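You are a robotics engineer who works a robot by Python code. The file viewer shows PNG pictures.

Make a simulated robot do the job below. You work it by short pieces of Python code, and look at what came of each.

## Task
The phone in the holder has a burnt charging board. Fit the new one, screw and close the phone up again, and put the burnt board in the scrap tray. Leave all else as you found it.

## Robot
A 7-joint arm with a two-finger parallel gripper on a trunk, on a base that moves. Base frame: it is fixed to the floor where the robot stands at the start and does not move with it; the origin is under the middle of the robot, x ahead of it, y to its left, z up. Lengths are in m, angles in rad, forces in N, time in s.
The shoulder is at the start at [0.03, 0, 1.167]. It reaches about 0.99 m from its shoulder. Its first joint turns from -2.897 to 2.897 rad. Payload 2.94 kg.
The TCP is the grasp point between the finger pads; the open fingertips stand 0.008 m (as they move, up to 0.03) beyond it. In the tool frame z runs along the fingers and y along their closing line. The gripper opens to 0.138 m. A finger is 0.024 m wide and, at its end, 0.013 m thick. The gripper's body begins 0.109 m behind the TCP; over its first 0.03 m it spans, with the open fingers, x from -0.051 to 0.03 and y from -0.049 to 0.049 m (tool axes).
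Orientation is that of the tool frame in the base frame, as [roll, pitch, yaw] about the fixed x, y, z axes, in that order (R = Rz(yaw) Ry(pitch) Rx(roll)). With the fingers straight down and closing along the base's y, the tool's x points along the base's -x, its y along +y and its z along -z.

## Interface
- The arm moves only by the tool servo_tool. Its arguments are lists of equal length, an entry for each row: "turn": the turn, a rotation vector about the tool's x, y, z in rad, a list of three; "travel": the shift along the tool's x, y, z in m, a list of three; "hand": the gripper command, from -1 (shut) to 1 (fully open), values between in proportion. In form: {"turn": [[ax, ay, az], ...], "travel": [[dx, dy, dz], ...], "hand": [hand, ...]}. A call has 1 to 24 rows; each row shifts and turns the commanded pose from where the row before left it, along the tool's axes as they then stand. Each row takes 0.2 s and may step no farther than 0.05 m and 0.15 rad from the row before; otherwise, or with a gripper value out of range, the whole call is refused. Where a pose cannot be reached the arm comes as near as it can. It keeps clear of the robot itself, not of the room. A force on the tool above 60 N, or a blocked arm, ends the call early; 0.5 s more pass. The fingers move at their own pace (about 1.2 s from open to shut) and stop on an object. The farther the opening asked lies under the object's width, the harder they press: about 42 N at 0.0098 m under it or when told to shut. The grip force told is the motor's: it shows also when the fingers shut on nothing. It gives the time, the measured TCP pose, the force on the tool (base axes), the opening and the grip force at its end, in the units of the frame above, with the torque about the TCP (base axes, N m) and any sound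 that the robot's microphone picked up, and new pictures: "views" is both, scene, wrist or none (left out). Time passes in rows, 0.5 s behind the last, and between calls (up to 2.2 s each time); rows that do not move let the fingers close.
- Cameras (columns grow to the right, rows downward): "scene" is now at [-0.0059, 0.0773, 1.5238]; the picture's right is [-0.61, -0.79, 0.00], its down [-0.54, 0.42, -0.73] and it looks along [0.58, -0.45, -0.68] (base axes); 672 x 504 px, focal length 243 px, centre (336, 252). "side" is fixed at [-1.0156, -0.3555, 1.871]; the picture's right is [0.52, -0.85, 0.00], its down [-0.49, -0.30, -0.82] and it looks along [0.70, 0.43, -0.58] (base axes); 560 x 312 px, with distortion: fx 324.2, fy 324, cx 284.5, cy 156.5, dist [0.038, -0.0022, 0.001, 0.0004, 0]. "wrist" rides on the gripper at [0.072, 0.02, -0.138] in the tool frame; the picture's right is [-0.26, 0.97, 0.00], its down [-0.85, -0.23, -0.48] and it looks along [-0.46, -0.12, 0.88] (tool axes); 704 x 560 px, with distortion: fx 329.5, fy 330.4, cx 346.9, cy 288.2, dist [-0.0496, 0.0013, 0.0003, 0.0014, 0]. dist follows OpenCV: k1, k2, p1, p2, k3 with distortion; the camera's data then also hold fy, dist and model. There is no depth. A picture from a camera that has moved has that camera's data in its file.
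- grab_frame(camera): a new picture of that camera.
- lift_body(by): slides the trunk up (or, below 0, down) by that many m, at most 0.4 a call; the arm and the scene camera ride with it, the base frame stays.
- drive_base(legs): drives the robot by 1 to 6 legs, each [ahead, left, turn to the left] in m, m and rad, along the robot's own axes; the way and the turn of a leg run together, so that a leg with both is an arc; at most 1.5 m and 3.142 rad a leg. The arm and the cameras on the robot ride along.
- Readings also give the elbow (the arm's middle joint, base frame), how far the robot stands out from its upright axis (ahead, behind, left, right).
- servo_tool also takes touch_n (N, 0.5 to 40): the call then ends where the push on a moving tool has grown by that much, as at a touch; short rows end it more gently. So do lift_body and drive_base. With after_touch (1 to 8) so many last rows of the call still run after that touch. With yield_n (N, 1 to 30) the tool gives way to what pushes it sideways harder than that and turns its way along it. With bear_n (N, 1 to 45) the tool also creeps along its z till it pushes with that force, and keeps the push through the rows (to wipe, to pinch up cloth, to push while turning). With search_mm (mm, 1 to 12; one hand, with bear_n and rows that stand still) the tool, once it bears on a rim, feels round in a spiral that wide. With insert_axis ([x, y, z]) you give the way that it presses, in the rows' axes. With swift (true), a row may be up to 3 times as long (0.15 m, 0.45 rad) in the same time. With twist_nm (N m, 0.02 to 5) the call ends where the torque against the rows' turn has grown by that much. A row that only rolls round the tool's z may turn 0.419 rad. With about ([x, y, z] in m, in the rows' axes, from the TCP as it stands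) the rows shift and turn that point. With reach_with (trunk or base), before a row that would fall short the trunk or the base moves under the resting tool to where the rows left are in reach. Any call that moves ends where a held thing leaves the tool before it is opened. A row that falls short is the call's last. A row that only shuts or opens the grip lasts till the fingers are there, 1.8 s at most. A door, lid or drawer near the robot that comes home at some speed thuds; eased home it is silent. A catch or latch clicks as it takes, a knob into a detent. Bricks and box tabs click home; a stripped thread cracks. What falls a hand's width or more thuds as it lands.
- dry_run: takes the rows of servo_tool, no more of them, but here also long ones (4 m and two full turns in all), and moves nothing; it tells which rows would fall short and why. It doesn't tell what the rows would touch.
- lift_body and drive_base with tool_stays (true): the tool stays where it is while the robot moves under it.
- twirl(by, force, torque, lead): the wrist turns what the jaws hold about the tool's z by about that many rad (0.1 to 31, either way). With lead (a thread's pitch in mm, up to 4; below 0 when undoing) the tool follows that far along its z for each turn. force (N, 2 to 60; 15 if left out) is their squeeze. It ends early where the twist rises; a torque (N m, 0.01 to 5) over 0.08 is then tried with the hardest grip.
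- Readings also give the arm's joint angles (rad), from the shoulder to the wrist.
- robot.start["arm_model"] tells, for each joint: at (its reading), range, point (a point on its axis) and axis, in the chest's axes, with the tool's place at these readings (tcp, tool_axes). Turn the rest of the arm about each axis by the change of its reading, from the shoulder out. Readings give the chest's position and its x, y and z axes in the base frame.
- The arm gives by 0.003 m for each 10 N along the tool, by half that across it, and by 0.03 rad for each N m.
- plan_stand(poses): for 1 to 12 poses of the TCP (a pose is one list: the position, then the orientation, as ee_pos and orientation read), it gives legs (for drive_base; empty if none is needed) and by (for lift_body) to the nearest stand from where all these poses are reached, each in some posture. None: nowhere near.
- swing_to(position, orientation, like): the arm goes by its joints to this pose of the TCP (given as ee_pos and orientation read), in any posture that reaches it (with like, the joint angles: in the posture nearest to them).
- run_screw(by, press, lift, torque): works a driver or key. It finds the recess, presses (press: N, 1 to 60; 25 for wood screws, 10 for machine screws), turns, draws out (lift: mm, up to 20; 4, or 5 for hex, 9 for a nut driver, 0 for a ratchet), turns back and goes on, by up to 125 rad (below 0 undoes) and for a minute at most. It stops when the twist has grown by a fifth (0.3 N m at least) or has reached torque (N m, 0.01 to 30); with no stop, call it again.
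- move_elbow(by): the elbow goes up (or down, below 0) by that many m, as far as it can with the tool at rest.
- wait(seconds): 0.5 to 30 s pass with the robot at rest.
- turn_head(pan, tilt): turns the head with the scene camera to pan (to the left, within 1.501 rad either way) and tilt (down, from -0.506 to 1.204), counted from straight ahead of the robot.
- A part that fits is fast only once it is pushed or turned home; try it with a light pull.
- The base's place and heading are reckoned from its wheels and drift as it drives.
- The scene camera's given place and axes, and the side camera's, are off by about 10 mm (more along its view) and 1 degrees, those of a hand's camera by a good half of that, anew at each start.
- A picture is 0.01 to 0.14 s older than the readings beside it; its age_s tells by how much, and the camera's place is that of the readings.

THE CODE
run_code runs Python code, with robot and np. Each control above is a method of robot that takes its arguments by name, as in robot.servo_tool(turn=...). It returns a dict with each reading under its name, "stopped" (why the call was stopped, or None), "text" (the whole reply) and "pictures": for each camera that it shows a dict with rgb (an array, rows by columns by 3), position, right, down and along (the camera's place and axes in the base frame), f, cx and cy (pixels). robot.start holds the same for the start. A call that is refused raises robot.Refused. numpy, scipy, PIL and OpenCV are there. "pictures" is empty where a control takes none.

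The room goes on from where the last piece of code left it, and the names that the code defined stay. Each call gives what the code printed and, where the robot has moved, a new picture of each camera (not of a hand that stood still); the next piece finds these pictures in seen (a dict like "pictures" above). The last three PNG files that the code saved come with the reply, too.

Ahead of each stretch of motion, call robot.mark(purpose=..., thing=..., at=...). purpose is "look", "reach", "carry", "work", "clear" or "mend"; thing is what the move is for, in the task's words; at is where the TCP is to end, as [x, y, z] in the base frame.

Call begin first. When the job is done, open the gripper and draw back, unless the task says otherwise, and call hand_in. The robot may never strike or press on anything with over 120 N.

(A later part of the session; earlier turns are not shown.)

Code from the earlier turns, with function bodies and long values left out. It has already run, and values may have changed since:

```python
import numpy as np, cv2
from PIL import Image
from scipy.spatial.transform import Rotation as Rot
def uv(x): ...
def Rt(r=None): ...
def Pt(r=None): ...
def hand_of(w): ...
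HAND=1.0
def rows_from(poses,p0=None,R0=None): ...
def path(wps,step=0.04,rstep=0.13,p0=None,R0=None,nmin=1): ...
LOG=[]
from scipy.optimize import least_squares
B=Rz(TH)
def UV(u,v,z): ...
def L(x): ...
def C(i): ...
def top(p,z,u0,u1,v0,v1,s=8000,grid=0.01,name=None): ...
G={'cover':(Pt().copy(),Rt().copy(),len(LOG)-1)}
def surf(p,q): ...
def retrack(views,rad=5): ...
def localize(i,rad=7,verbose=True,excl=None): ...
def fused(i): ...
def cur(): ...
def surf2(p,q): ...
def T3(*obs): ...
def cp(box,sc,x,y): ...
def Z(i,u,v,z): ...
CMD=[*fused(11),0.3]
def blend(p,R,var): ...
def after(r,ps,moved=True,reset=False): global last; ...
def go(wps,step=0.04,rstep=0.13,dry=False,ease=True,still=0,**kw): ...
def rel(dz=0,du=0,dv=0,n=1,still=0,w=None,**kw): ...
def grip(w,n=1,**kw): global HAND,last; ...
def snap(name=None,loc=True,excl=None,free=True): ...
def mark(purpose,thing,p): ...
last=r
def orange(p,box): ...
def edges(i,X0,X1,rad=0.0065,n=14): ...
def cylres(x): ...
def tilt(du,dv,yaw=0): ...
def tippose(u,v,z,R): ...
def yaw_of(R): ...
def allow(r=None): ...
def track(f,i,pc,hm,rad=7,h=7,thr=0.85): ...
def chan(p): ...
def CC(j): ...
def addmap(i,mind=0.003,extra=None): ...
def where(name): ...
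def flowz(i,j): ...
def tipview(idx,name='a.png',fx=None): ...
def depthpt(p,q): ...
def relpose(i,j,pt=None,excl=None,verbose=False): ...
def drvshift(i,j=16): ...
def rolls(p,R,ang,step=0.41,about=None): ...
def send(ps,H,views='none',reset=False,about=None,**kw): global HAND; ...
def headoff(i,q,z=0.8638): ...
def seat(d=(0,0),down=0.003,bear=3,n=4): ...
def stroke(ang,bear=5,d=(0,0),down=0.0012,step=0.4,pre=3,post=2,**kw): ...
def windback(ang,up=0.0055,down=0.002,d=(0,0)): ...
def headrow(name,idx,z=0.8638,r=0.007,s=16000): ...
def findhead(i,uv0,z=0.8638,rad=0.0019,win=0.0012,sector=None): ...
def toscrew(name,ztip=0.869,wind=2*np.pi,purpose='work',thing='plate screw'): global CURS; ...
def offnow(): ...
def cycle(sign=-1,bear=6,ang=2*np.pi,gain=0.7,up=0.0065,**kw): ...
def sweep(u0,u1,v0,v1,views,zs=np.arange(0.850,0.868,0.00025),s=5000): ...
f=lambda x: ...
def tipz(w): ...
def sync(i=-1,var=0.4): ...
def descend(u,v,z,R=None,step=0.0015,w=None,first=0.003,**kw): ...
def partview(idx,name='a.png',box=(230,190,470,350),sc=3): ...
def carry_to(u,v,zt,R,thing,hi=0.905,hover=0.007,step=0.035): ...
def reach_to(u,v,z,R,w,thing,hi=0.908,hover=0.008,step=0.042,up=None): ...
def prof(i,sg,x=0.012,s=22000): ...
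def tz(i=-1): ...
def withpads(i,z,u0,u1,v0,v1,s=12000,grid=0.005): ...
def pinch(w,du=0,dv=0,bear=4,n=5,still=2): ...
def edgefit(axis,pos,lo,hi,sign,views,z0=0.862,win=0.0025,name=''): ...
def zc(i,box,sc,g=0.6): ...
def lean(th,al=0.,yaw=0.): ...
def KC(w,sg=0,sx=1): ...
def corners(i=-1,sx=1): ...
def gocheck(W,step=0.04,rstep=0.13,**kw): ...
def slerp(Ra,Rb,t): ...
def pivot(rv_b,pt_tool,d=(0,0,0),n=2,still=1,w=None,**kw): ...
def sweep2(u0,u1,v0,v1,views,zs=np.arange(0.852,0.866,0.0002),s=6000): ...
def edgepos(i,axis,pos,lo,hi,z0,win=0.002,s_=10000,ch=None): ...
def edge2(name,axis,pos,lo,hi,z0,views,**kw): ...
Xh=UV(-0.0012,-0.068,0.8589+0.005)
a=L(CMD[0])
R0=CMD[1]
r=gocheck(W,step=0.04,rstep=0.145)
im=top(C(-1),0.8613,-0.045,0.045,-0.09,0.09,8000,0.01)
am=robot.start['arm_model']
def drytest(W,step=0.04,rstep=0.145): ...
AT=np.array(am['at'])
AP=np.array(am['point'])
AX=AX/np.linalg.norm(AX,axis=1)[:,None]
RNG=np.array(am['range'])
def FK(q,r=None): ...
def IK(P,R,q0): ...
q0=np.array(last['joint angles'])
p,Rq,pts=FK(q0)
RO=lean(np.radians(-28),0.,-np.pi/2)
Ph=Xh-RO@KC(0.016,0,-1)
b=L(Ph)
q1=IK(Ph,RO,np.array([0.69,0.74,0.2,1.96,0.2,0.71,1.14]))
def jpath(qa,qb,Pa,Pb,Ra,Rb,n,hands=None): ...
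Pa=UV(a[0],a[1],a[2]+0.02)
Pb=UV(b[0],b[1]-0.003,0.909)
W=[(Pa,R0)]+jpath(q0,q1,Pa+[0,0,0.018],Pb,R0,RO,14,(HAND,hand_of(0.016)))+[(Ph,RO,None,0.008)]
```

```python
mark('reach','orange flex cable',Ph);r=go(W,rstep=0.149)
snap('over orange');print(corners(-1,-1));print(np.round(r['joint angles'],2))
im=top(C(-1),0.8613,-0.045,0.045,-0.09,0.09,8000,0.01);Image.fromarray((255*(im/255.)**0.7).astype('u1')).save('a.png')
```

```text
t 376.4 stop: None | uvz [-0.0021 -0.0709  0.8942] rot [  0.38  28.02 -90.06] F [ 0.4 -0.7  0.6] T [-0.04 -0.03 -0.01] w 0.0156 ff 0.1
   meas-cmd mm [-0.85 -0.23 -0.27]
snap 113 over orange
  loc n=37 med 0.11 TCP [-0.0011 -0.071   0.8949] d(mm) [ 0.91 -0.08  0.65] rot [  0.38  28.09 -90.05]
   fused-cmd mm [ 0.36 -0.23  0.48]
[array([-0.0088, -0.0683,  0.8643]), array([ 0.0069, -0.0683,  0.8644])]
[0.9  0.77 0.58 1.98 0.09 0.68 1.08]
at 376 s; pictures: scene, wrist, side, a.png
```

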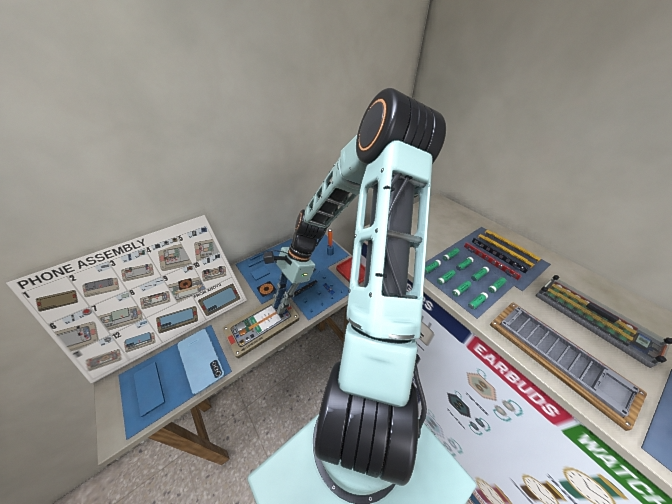

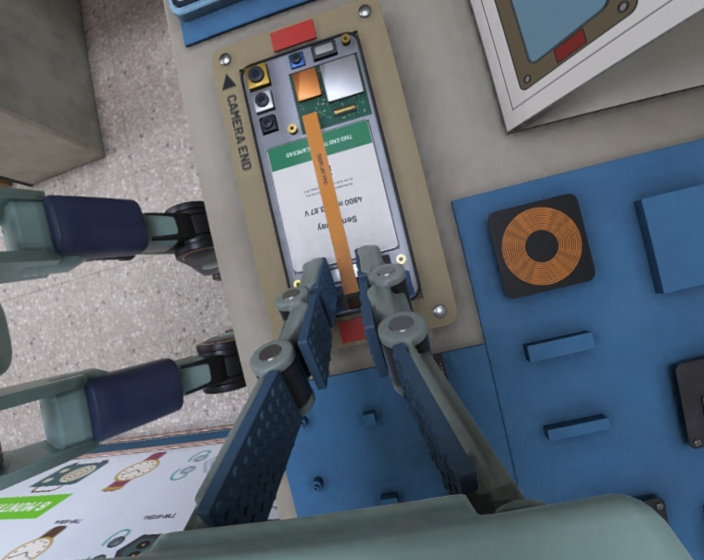

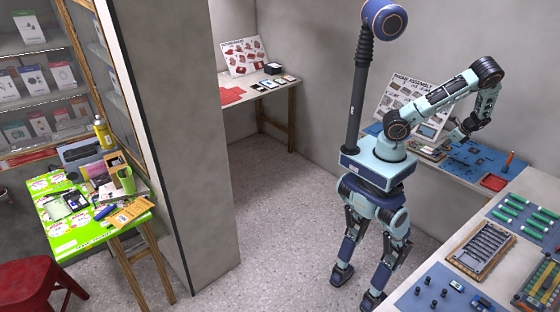

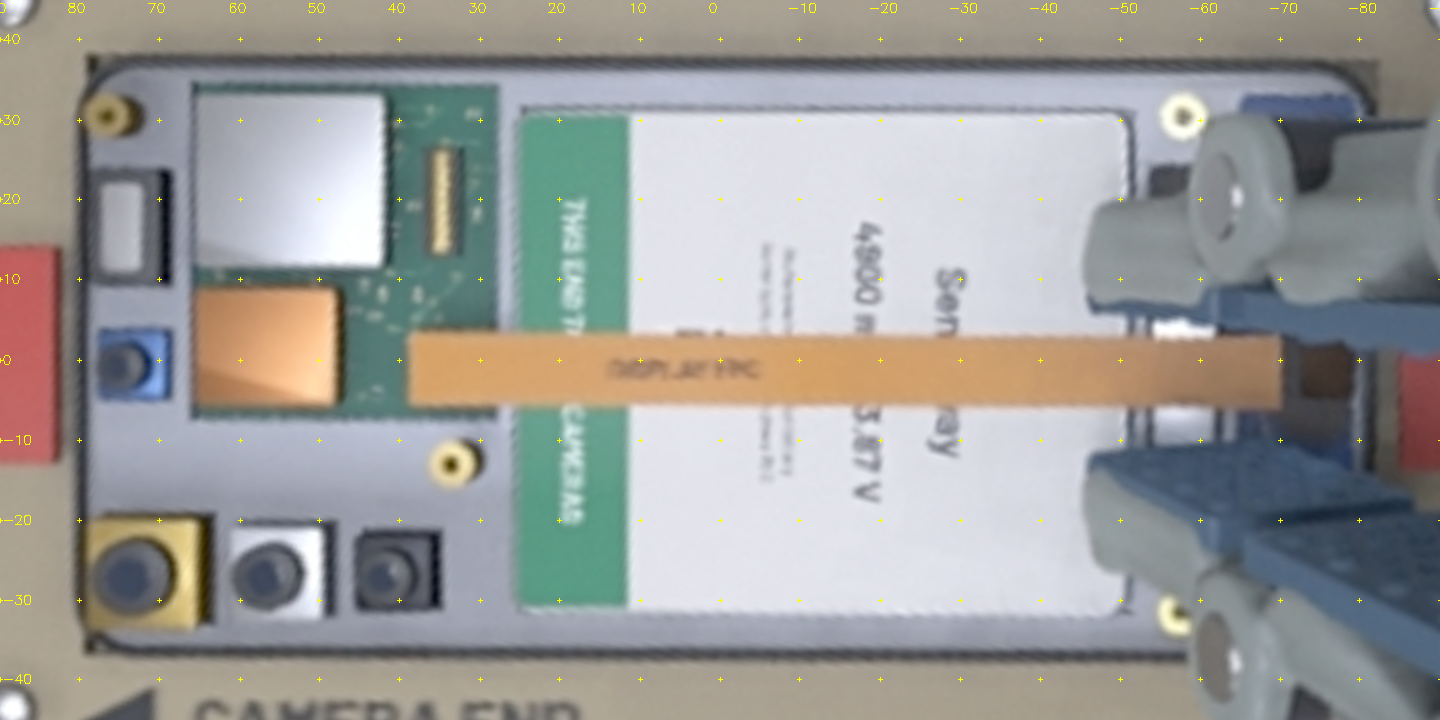

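```python
sync();a=L(CMD[0]);mark('reach','orange flex cable',UV(a[0]-0.0003,a[1]+0.0002,a[2]-0.0058))
r=descend(a[0]-0.0003,a[1]+0.0002,a[2]-0.0062,R=RO,step=0.0008,first=0.0022,touch_n=2)
snap('orange touch');print(corners(-1,-1))
Image.fromarray(zc(-1,(290,230,410,340),8)).save('a.png')
```

```text
t 377.8 stop: None | uvz [-0.0006 -0.0715  0.8891] rot [ -0.38  27.96 -90.28] F [ 0.7 -0.1  0. ] T [-0.02  0.02 -0.03] w 0.0156 ff 0.0
   meas-cmd mm [ 0.83 -0.72  0.45]
snap 114 orange touch
  loc n=36 med 0.12 TCP [-0.0008 -0.0707  0.8899] d(mm) [-0.14  0.76  0.79] rot [ -0.48  28.03 -90.38]
   fused-cmd mm [0.43 0.26 1.1 ]
[array([-0.0088, -0.0681,  0.8594]), array([ 0.0068, -0.0681,  0.8593])]
at 378 s; pictures: scene, wrist, side, a.png
```

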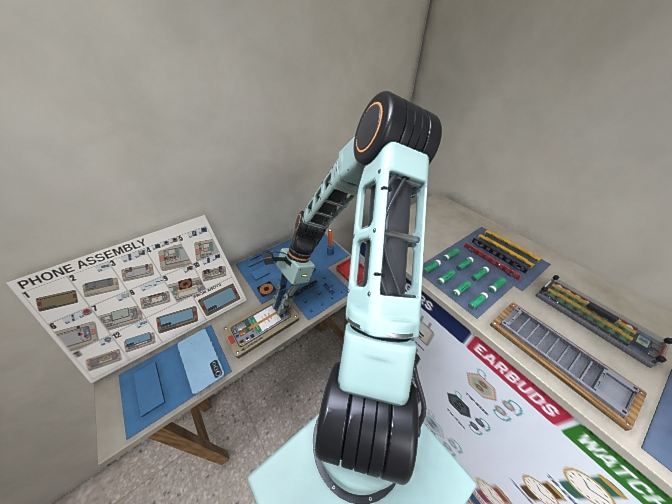

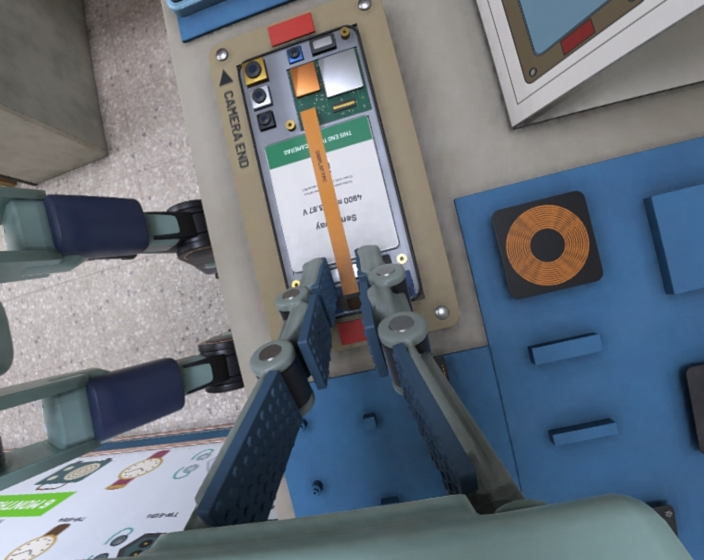

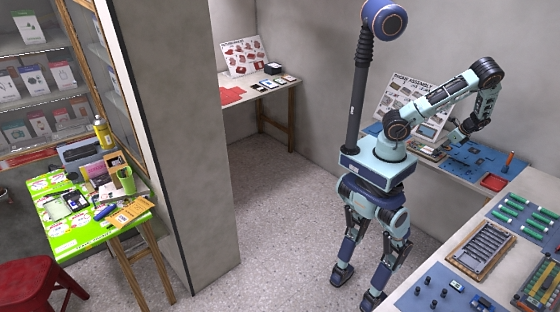

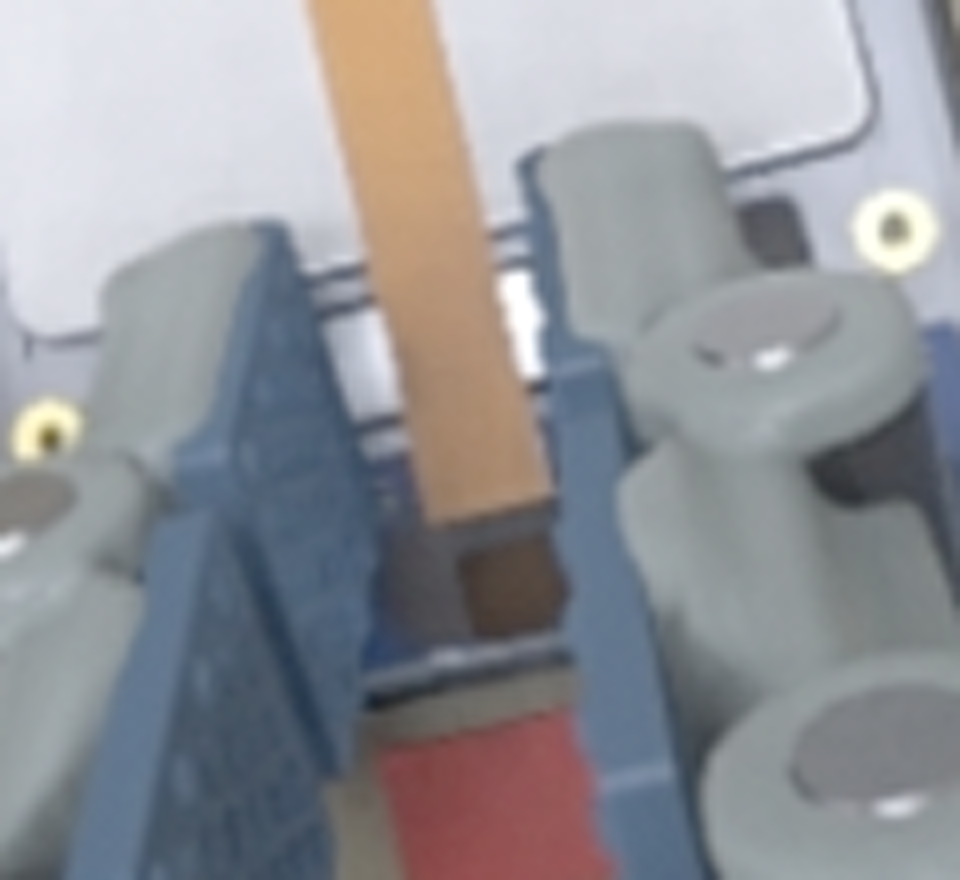

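```python
sync();P1=CMD[0]+B@np.array([-0.0002,0.0003,-0.0013])
r=send([(P1,CMD[1])]*5,[hand_of(0.0105)]*3+[hand_of(0.0062)]*2)
snap('orange grip');print(corners(-1,-1))
Image.fromarray(zc(-1,(270,90,420,340),4)).save('a.png')
```

```text
t 379.0 stop: None | uvz [-0.0015 -0.0711  0.888 ] rot [ -0.26  28.02 -90.17] F [-0.3 -0.1 -0.5] T [-0.02  0.04 -0.01] w 0.0094 ff 13.9
   > mean force: [0.38, -0.37, 1.07]
   meas-cmd mm [-0.5  -0.69 -0.59]
snap 115 orange grip
  loc n=36 med 0.11 TCP [-0.0016 -0.0705  0.8881] d(mm) [-0.11  0.66  0.15] rot [ -0.32  28.   -90.31]
   fused-cmd mm [-0.46  0.18 -0.27]
[array([-0.0064, -0.0682,  0.8583]), array([ 0.003 , -0.0682,  0.8582])]
at 379 s; pictures: scene, wrist, side, a.png
```

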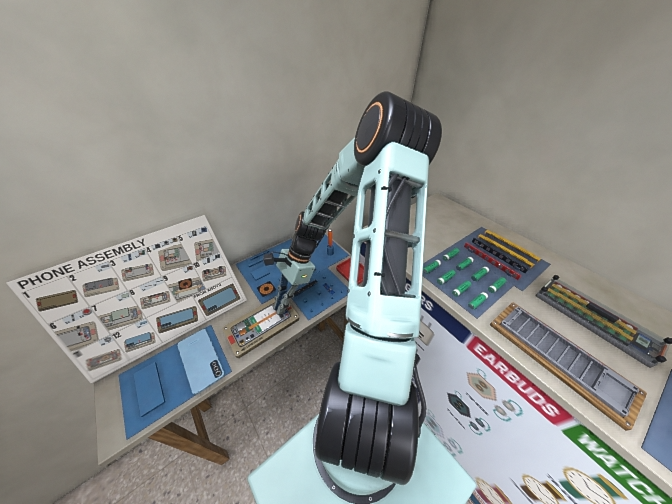

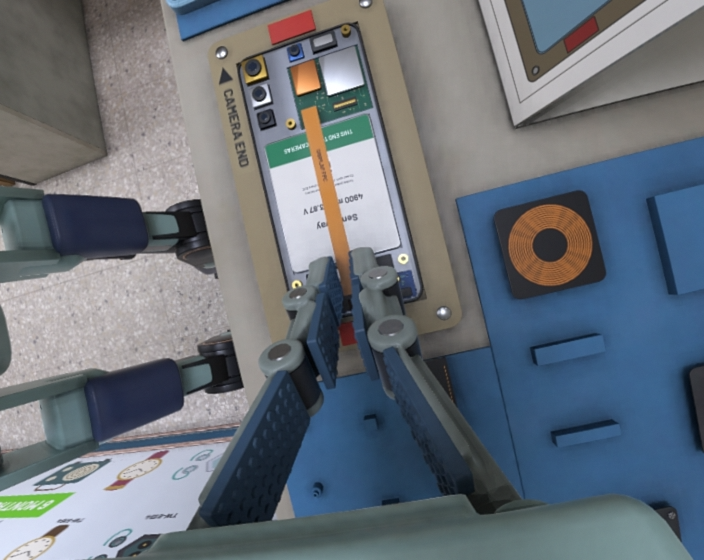

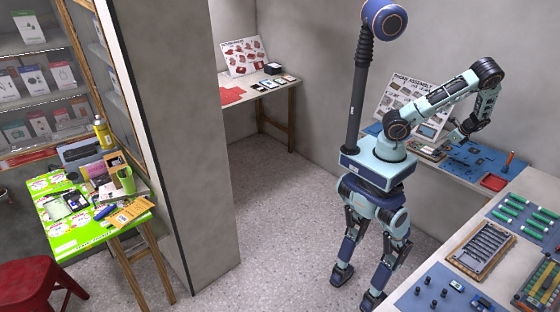

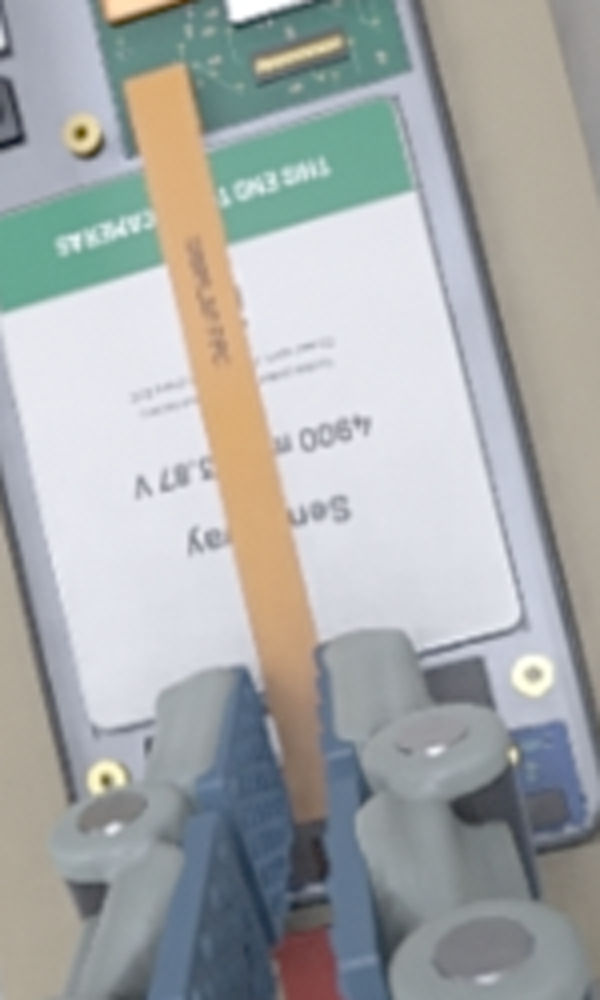

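```python
G['orange']=(fused(-1),LOG[-1]['w'],len(LOG)-1)
mark('carry','orange flex cable',CMD[0]+[0,0,0.008])
r=rel(dz=0.008,n=7,touch_n=12)
snap('orange lifted');print(corners(-1,-1))
Image.fromarray(np.hstack([zc(-2,(270,90,420,340),4),zc(-1,(270,90,420,340),4)])).save('a.png')
```

```text
t 380.7 stop: None | uvz [-0.0016 -0.0701  0.8947] rot [ -0.21  28.02 -90.17] F [-0.7 -0.1 -0.5] T [0.02 0.01 0.01] w 0.0094 ff 14.2
   > heard: pop
   meas-cmd mm [-0.45  0.53 -1.71]
snap 116 orange lifted
  loc n=36 med 0.11 TCP [-0.0014 -0.0707  0.8945] d(mm) [ 0.12 -0.59 -0.21] rot [ -0.3   27.98 -90.31]
   fused-cmd mm [-0.21 -0.19 -1.49]
[array([-0.0063, -0.0684,  0.8646]), array([ 0.0031, -0.0684,  0.8646])]
at 381 s; pictures: scene, wrist, side, a.png
```

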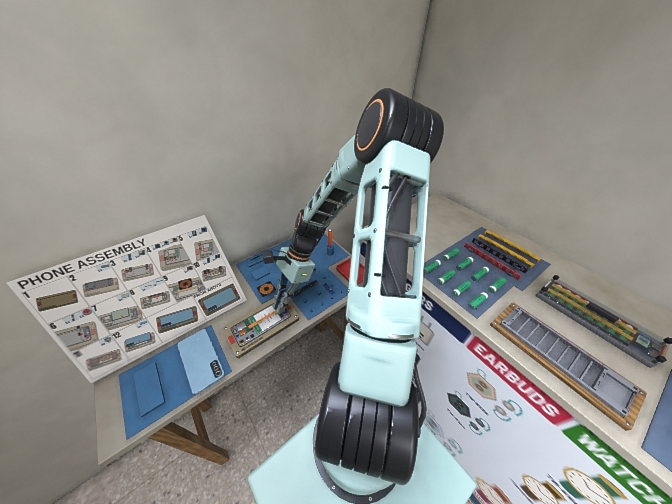

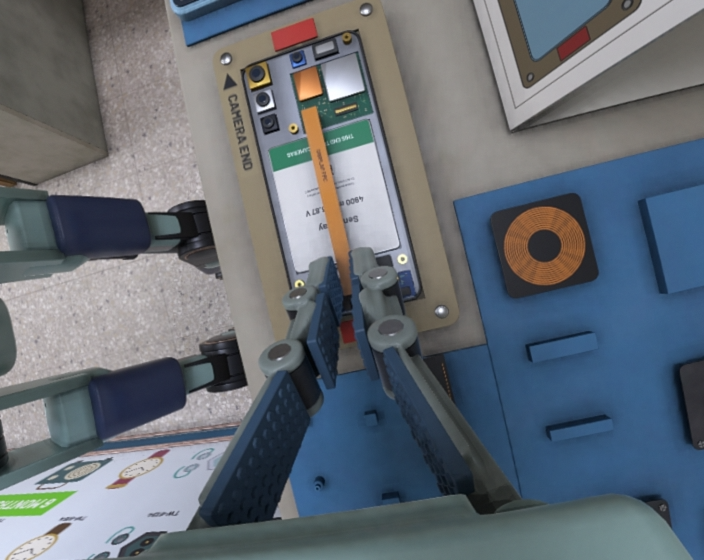

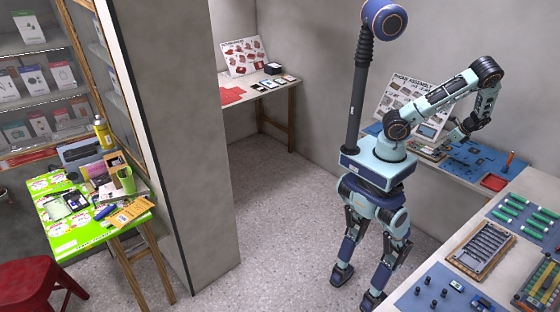

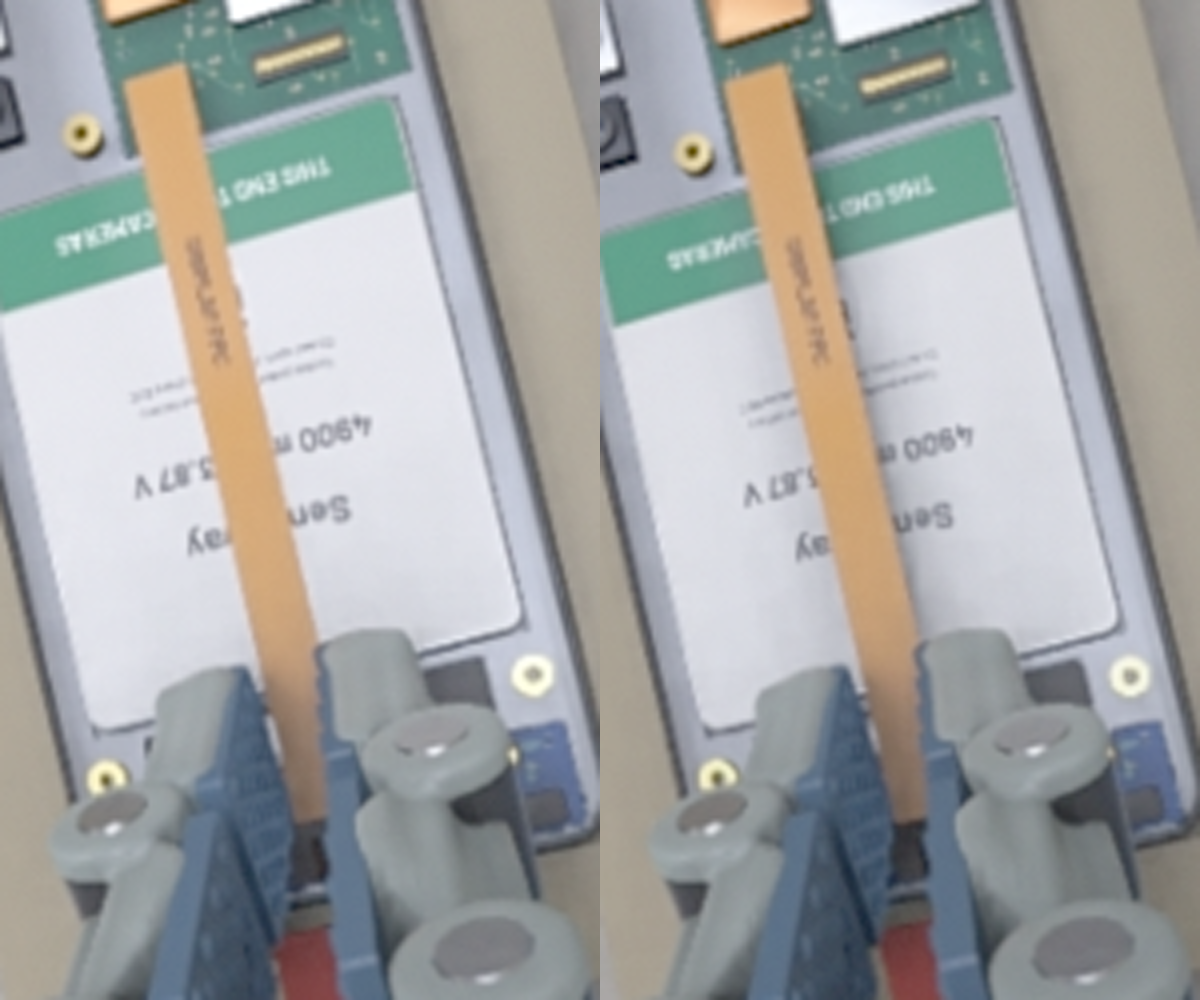

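```python
sync();ROg=G['orange'][0][1].copy()
tg=np.array([0.104,-0.2115,0.8773]);mark('carry','orange flex cable',UV(*tg))
W=[(UV(0.004,-0.078,0.902),ROg),(UV(0.094,-0.199,0.899),ROg),(UV(tg[0],tg[1],tg[2]+0.005),ROg,None,0.012)]
r=gocheck(W,step=0.032)
snap('orange over rest');print(corners(-1,-1))
im=top(C(-1),0.858,-0.045,0.045,-0.09,-0.04,14000,0.005);Image.fromarray((255*(im/255.)**0.7).astype('u1')).save('a.png')
```

```text
t 382.8 stop: None | uvz [ 0.1053 -0.2103  0.8831] rot [ -0.26  28.02 -90.17] F [ 0.7  0.7 -0.8] T [ 0.02 -0.01  0.  ] w 0.0094 ff 14.2
   meas-cmd mm [1.32 1.21 0.8 ]
snap 117 orange over rest
  loc n=14 med 0.70 TCP [ 0.1058 -0.2103  0.8824] d(mm) [ 0.45  0.03 -0.65] rot [ -0.28  28.07 -90.11]
   fused-cmd mm [ 1.27  0.78 -0.15]
[array([ 0.1009, -0.2079,  0.8526]), array([ 0.1103, -0.2079,  0.8526])]
at 383 s; pictures: scene, wrist, side, a.png
```

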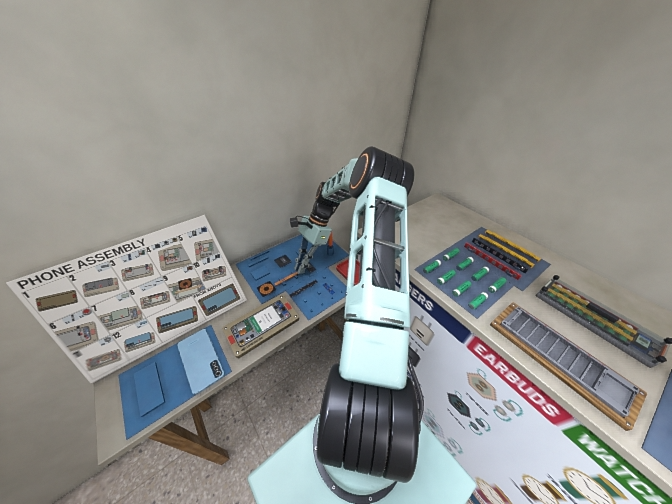

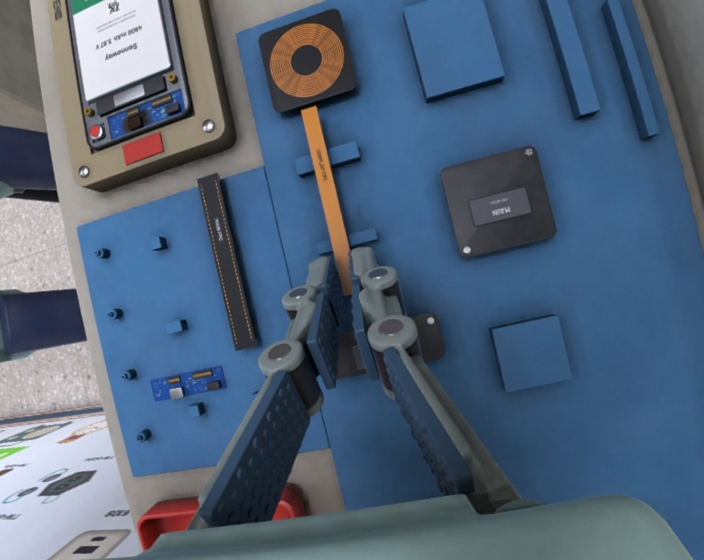

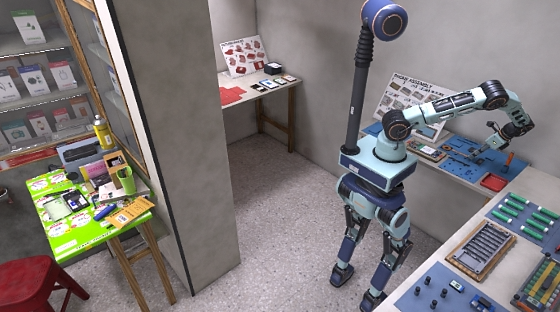

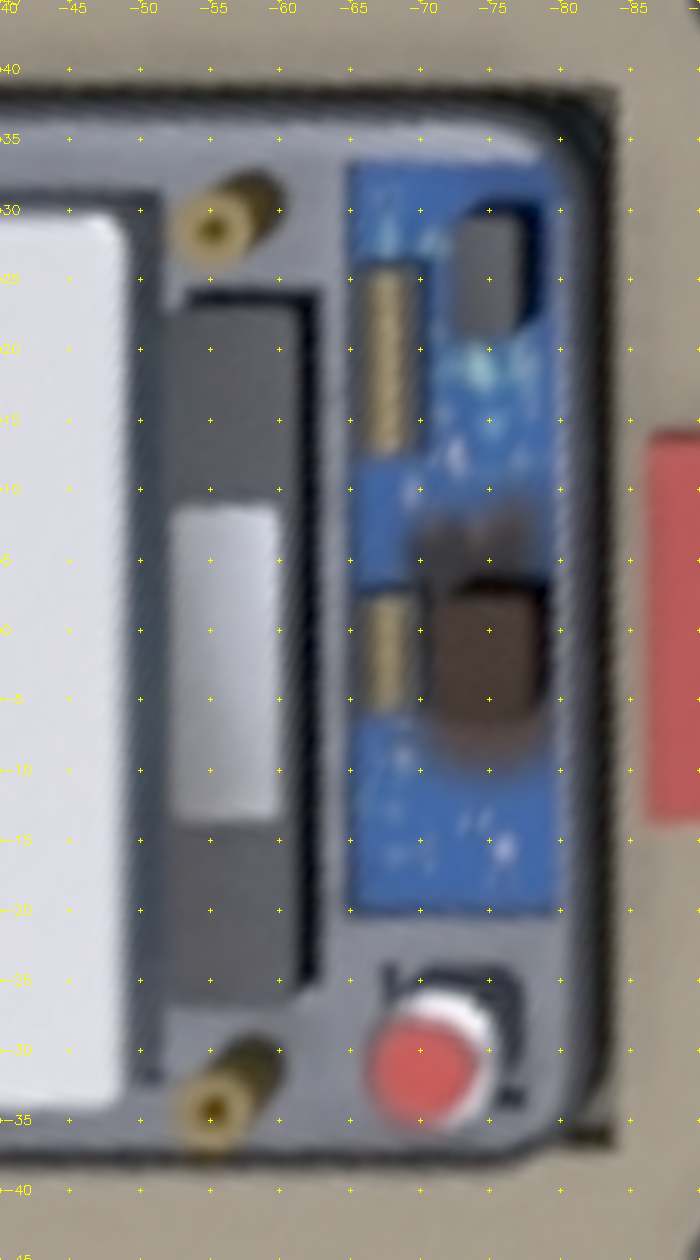

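```python
sync()
r=descend(tg[0]+0.001,tg[1],tg[2]-0.0005,R=ROg,step=0.0008,first=0.0025,touch_n=1.5)
snap('orange on rest');print(corners(-1,-1));G['orange_rest']=(fused(-1),LOG[-1]['w'],len(LOG)-1)
Image.fromarray(np.hstack([zc(-2,(270,90,420,340),4),zc(-1,(270,90,420,340),4)])).save('a.png')
im=top(C(-1),0.8505,0.02,0.16,-0.27,-0.04,5500,0.01);Image.fromarray((255*(im/255.)**0.7).astype('u1')).save('b.png')
```

```text
t 384.1 stop: None | uvz [ 0.1032 -0.2122  0.8776] rot [ -0.21  27.96 -90.34] F [-0.6 -0.3  0.7] T [0.03 0.03 0.02] w 0.0094 ff 13.7
   meas-cmd mm [-1.82 -0.69  0.8 ]
snap 118 orange on rest
  loc n=14 med 0.85 TCP [ 0.1042 -0.212   0.8777] d(mm) [1.07 0.23 0.12] rot [ -0.1   28.03 -90.21]
   fused-cmd mm [-0.2  -0.26  0.68]
[array([ 0.0995, -0.2096,  0.8479]), array([ 0.1089, -0.2097,  0.8478])]
at 384 s; pictures: scene, wrist, side, a.png, b.png
```

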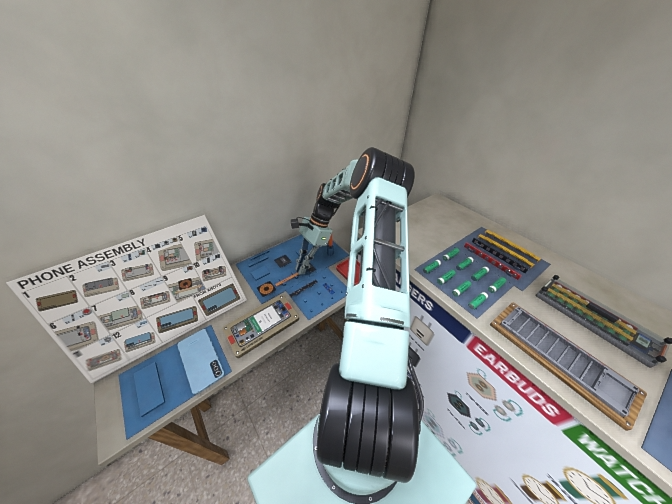

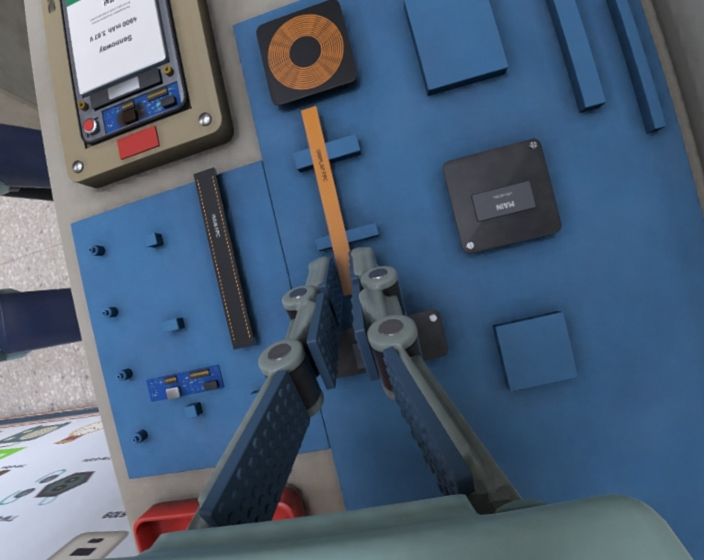

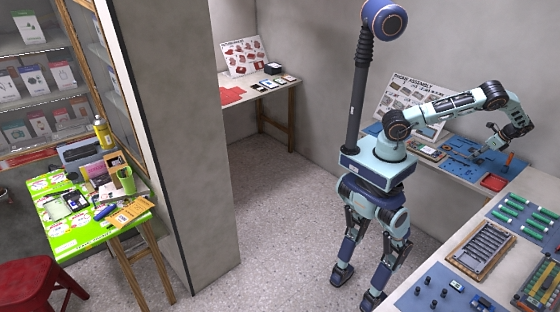

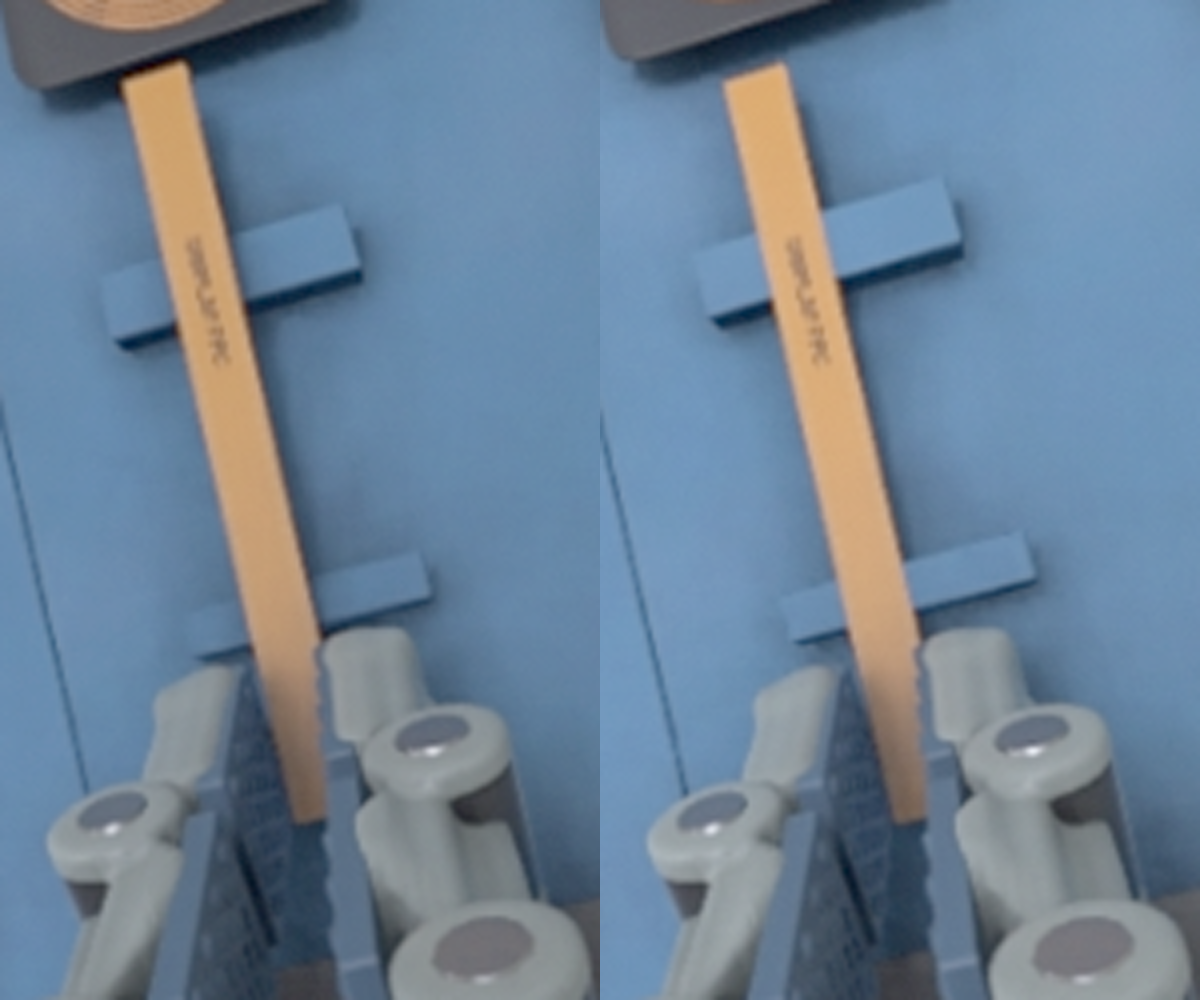

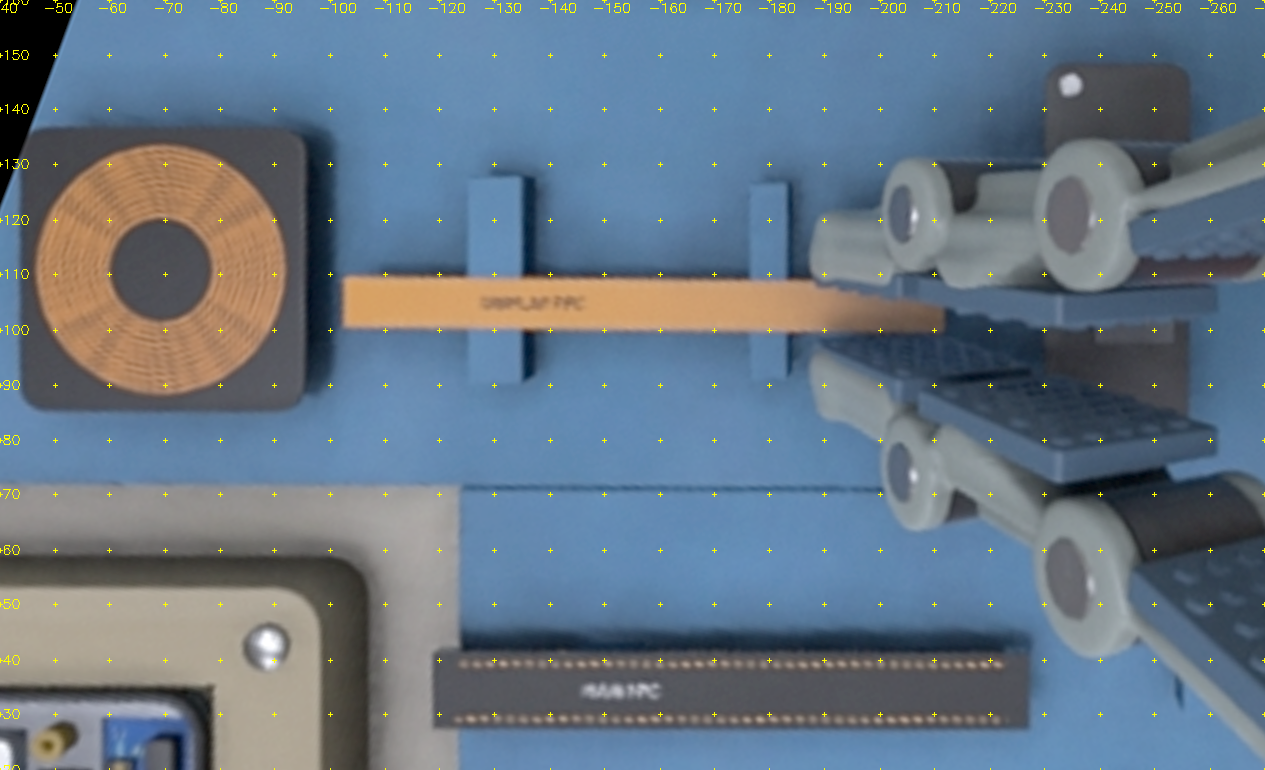

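```python
mark('clear','orange flex cable',CMD[0]+[0,0,0.015]);sync();r=grip(0.016);snap('orange released')
Xh=UV(0.0,-0.0772,0.8578+0.0065);Ph=Xh-RO@KC(0.016,0,-1);a=L(CMD[0]);b=L(Ph);print(b)
W=[(UV(a[0],a[1],a[2]+0.014),RO),(UV(a[0]-0.012,a[1]+0.015,0.903),RO),(UV(b[0]+0.008,b[1]-0.01,0.905),RO),(Ph,RO,None,0.008)]
mark('reach','burnt charging board',Ph);r=gocheck(W,step=0.04,rstep=0.145)
if r: snap('over burnt');print(corners(-1,-1))
ims=[]
for i in (97,106,112,118,-1):
    im=top(C(i),0.8608,-0.025,0.037,-0.085,-0.061,12000,0.005);ims.append((255*(im/255.)**0.55).astype('u1'))
Image.fromarray(np.hstack(ims)).save('a.png')
```

```text
t 384.6 stop: None | uvz [ 0.1032 -0.2122  0.8775] rot [ -0.26  28.07 -90.28] F [-0.2  0.6 -0.4] T [0.02 0.02 0.01] w 0.0159 ff 0.2
   > mean force: [0.2, -0.24, -0.22]
snap 119 orange released
  loc n=13 med 0.85 TCP [ 0.1044 -0.2121  0.8774] d(mm) [ 1.18  0.14 -0.05] rot [ -0.12  28.11 -90.19]
   fused-cmd mm [ 0.11 -0.09 -0.28]
[-0.     -0.0799  0.8949]
t 386.9 stop: None | uvz [ 0.0004 -0.0806  0.8947] rot [ -0.26  28.07 -90.28] F [ 0.4 -0.2  1. ] T [ 0.01 -0.01  0.  ] w 0.0159 ff 0.0
   meas-cmd mm [ 0.4  -0.74 -0.17]
snap 120 over burnt
  loc n=34 med 0.12 TCP [ 0.001  -0.0802  0.8954] d(mm) [0.57 0.43 0.72] rot [ -0.25  28.06 -90.3 ]
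   fused-cmd mm [ 0.81 -0.04  0.61]
[array([-0.0071, -0.0775,  0.8649]), array([ 0.0088, -0.0775,  0.8648])]
at 387 s; pictures: scene, wrist, side, a.png
```

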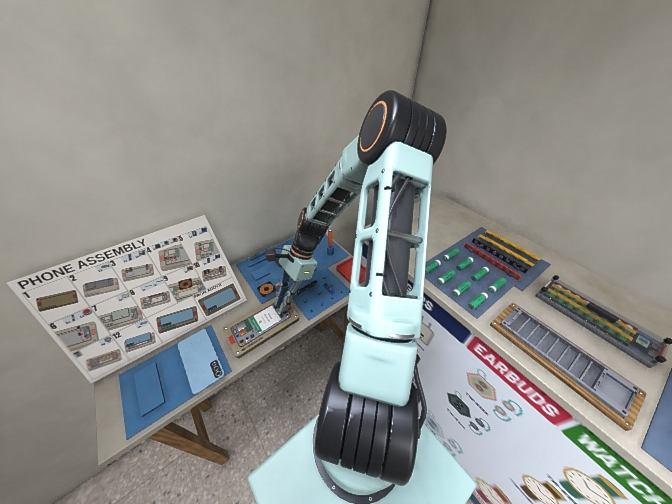

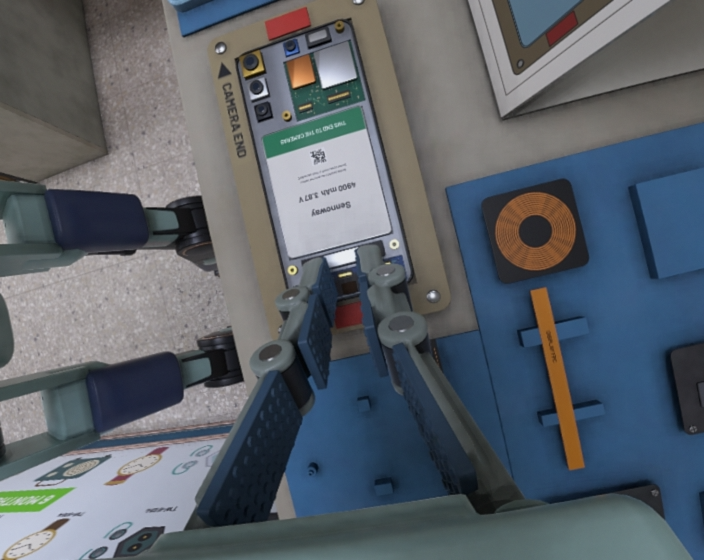

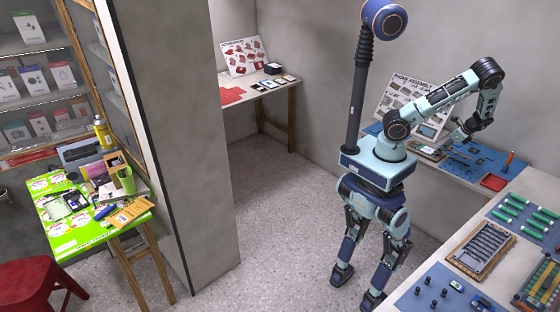

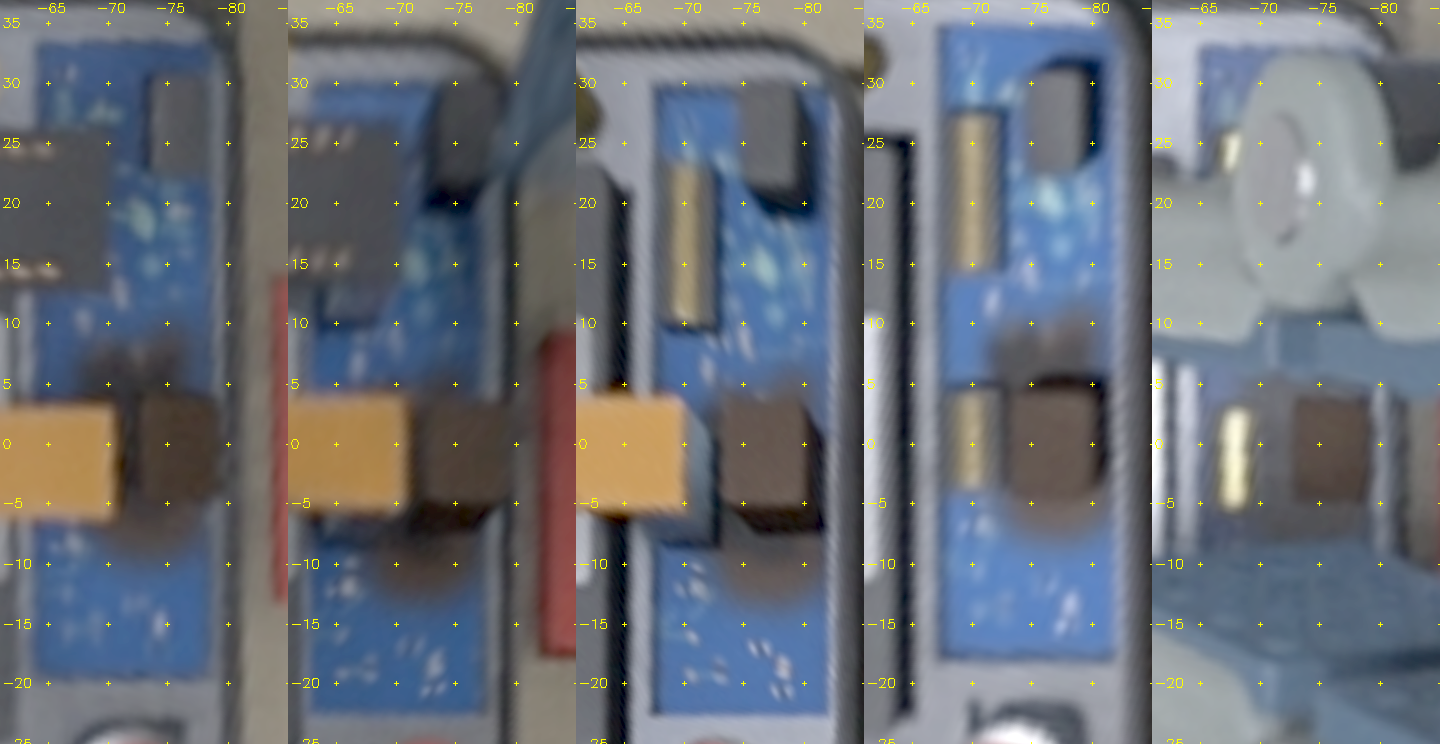

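```python
sync();a=L(CMD[0]);mark('reach','burnt charging board',UV(a[0]-0.0012,a[1]+0.0004,a[2]-0.0075))
r=descend(a[0]-0.0012,a[1]+0.0004,a[2]-0.0095,R=RO,step=0.0008,first=0.003,w=0.0128,touch_n=2)
snap('burnt touch');print(corners(-1,-1))
Image.fromarray(zc(-1,(290,230,410,340),8)).save('a.png')
```

```text
t 389.3 stop: stopped in row 10: the force on the tool changed by as much as was asked; the commanded pose now lies on the row's line, as far along as the tool got | uvz [-0.0031 -0.0806  0.8882] rot [ -0.15  28.07 -89.71] F [-0.  -1.3  0.6] T [0.03 0.04 0.  ] w 0.0125 ff 0.0
snap 121 burnt touch
  loc n=32 med 0.12 TCP [-0.0019 -0.0798  0.8881] d(mm) [ 1.26  0.81 -0.08] rot [ -0.15  28.07 -89.82]
   fused-cmd mm [-1.65 -0.06 -0.08]
[array([-0.0082, -0.0774,  0.8579]), array([ 0.0043, -0.0773,  0.8579])]
at 389 s; pictures: scene, wrist, side, a.png
```

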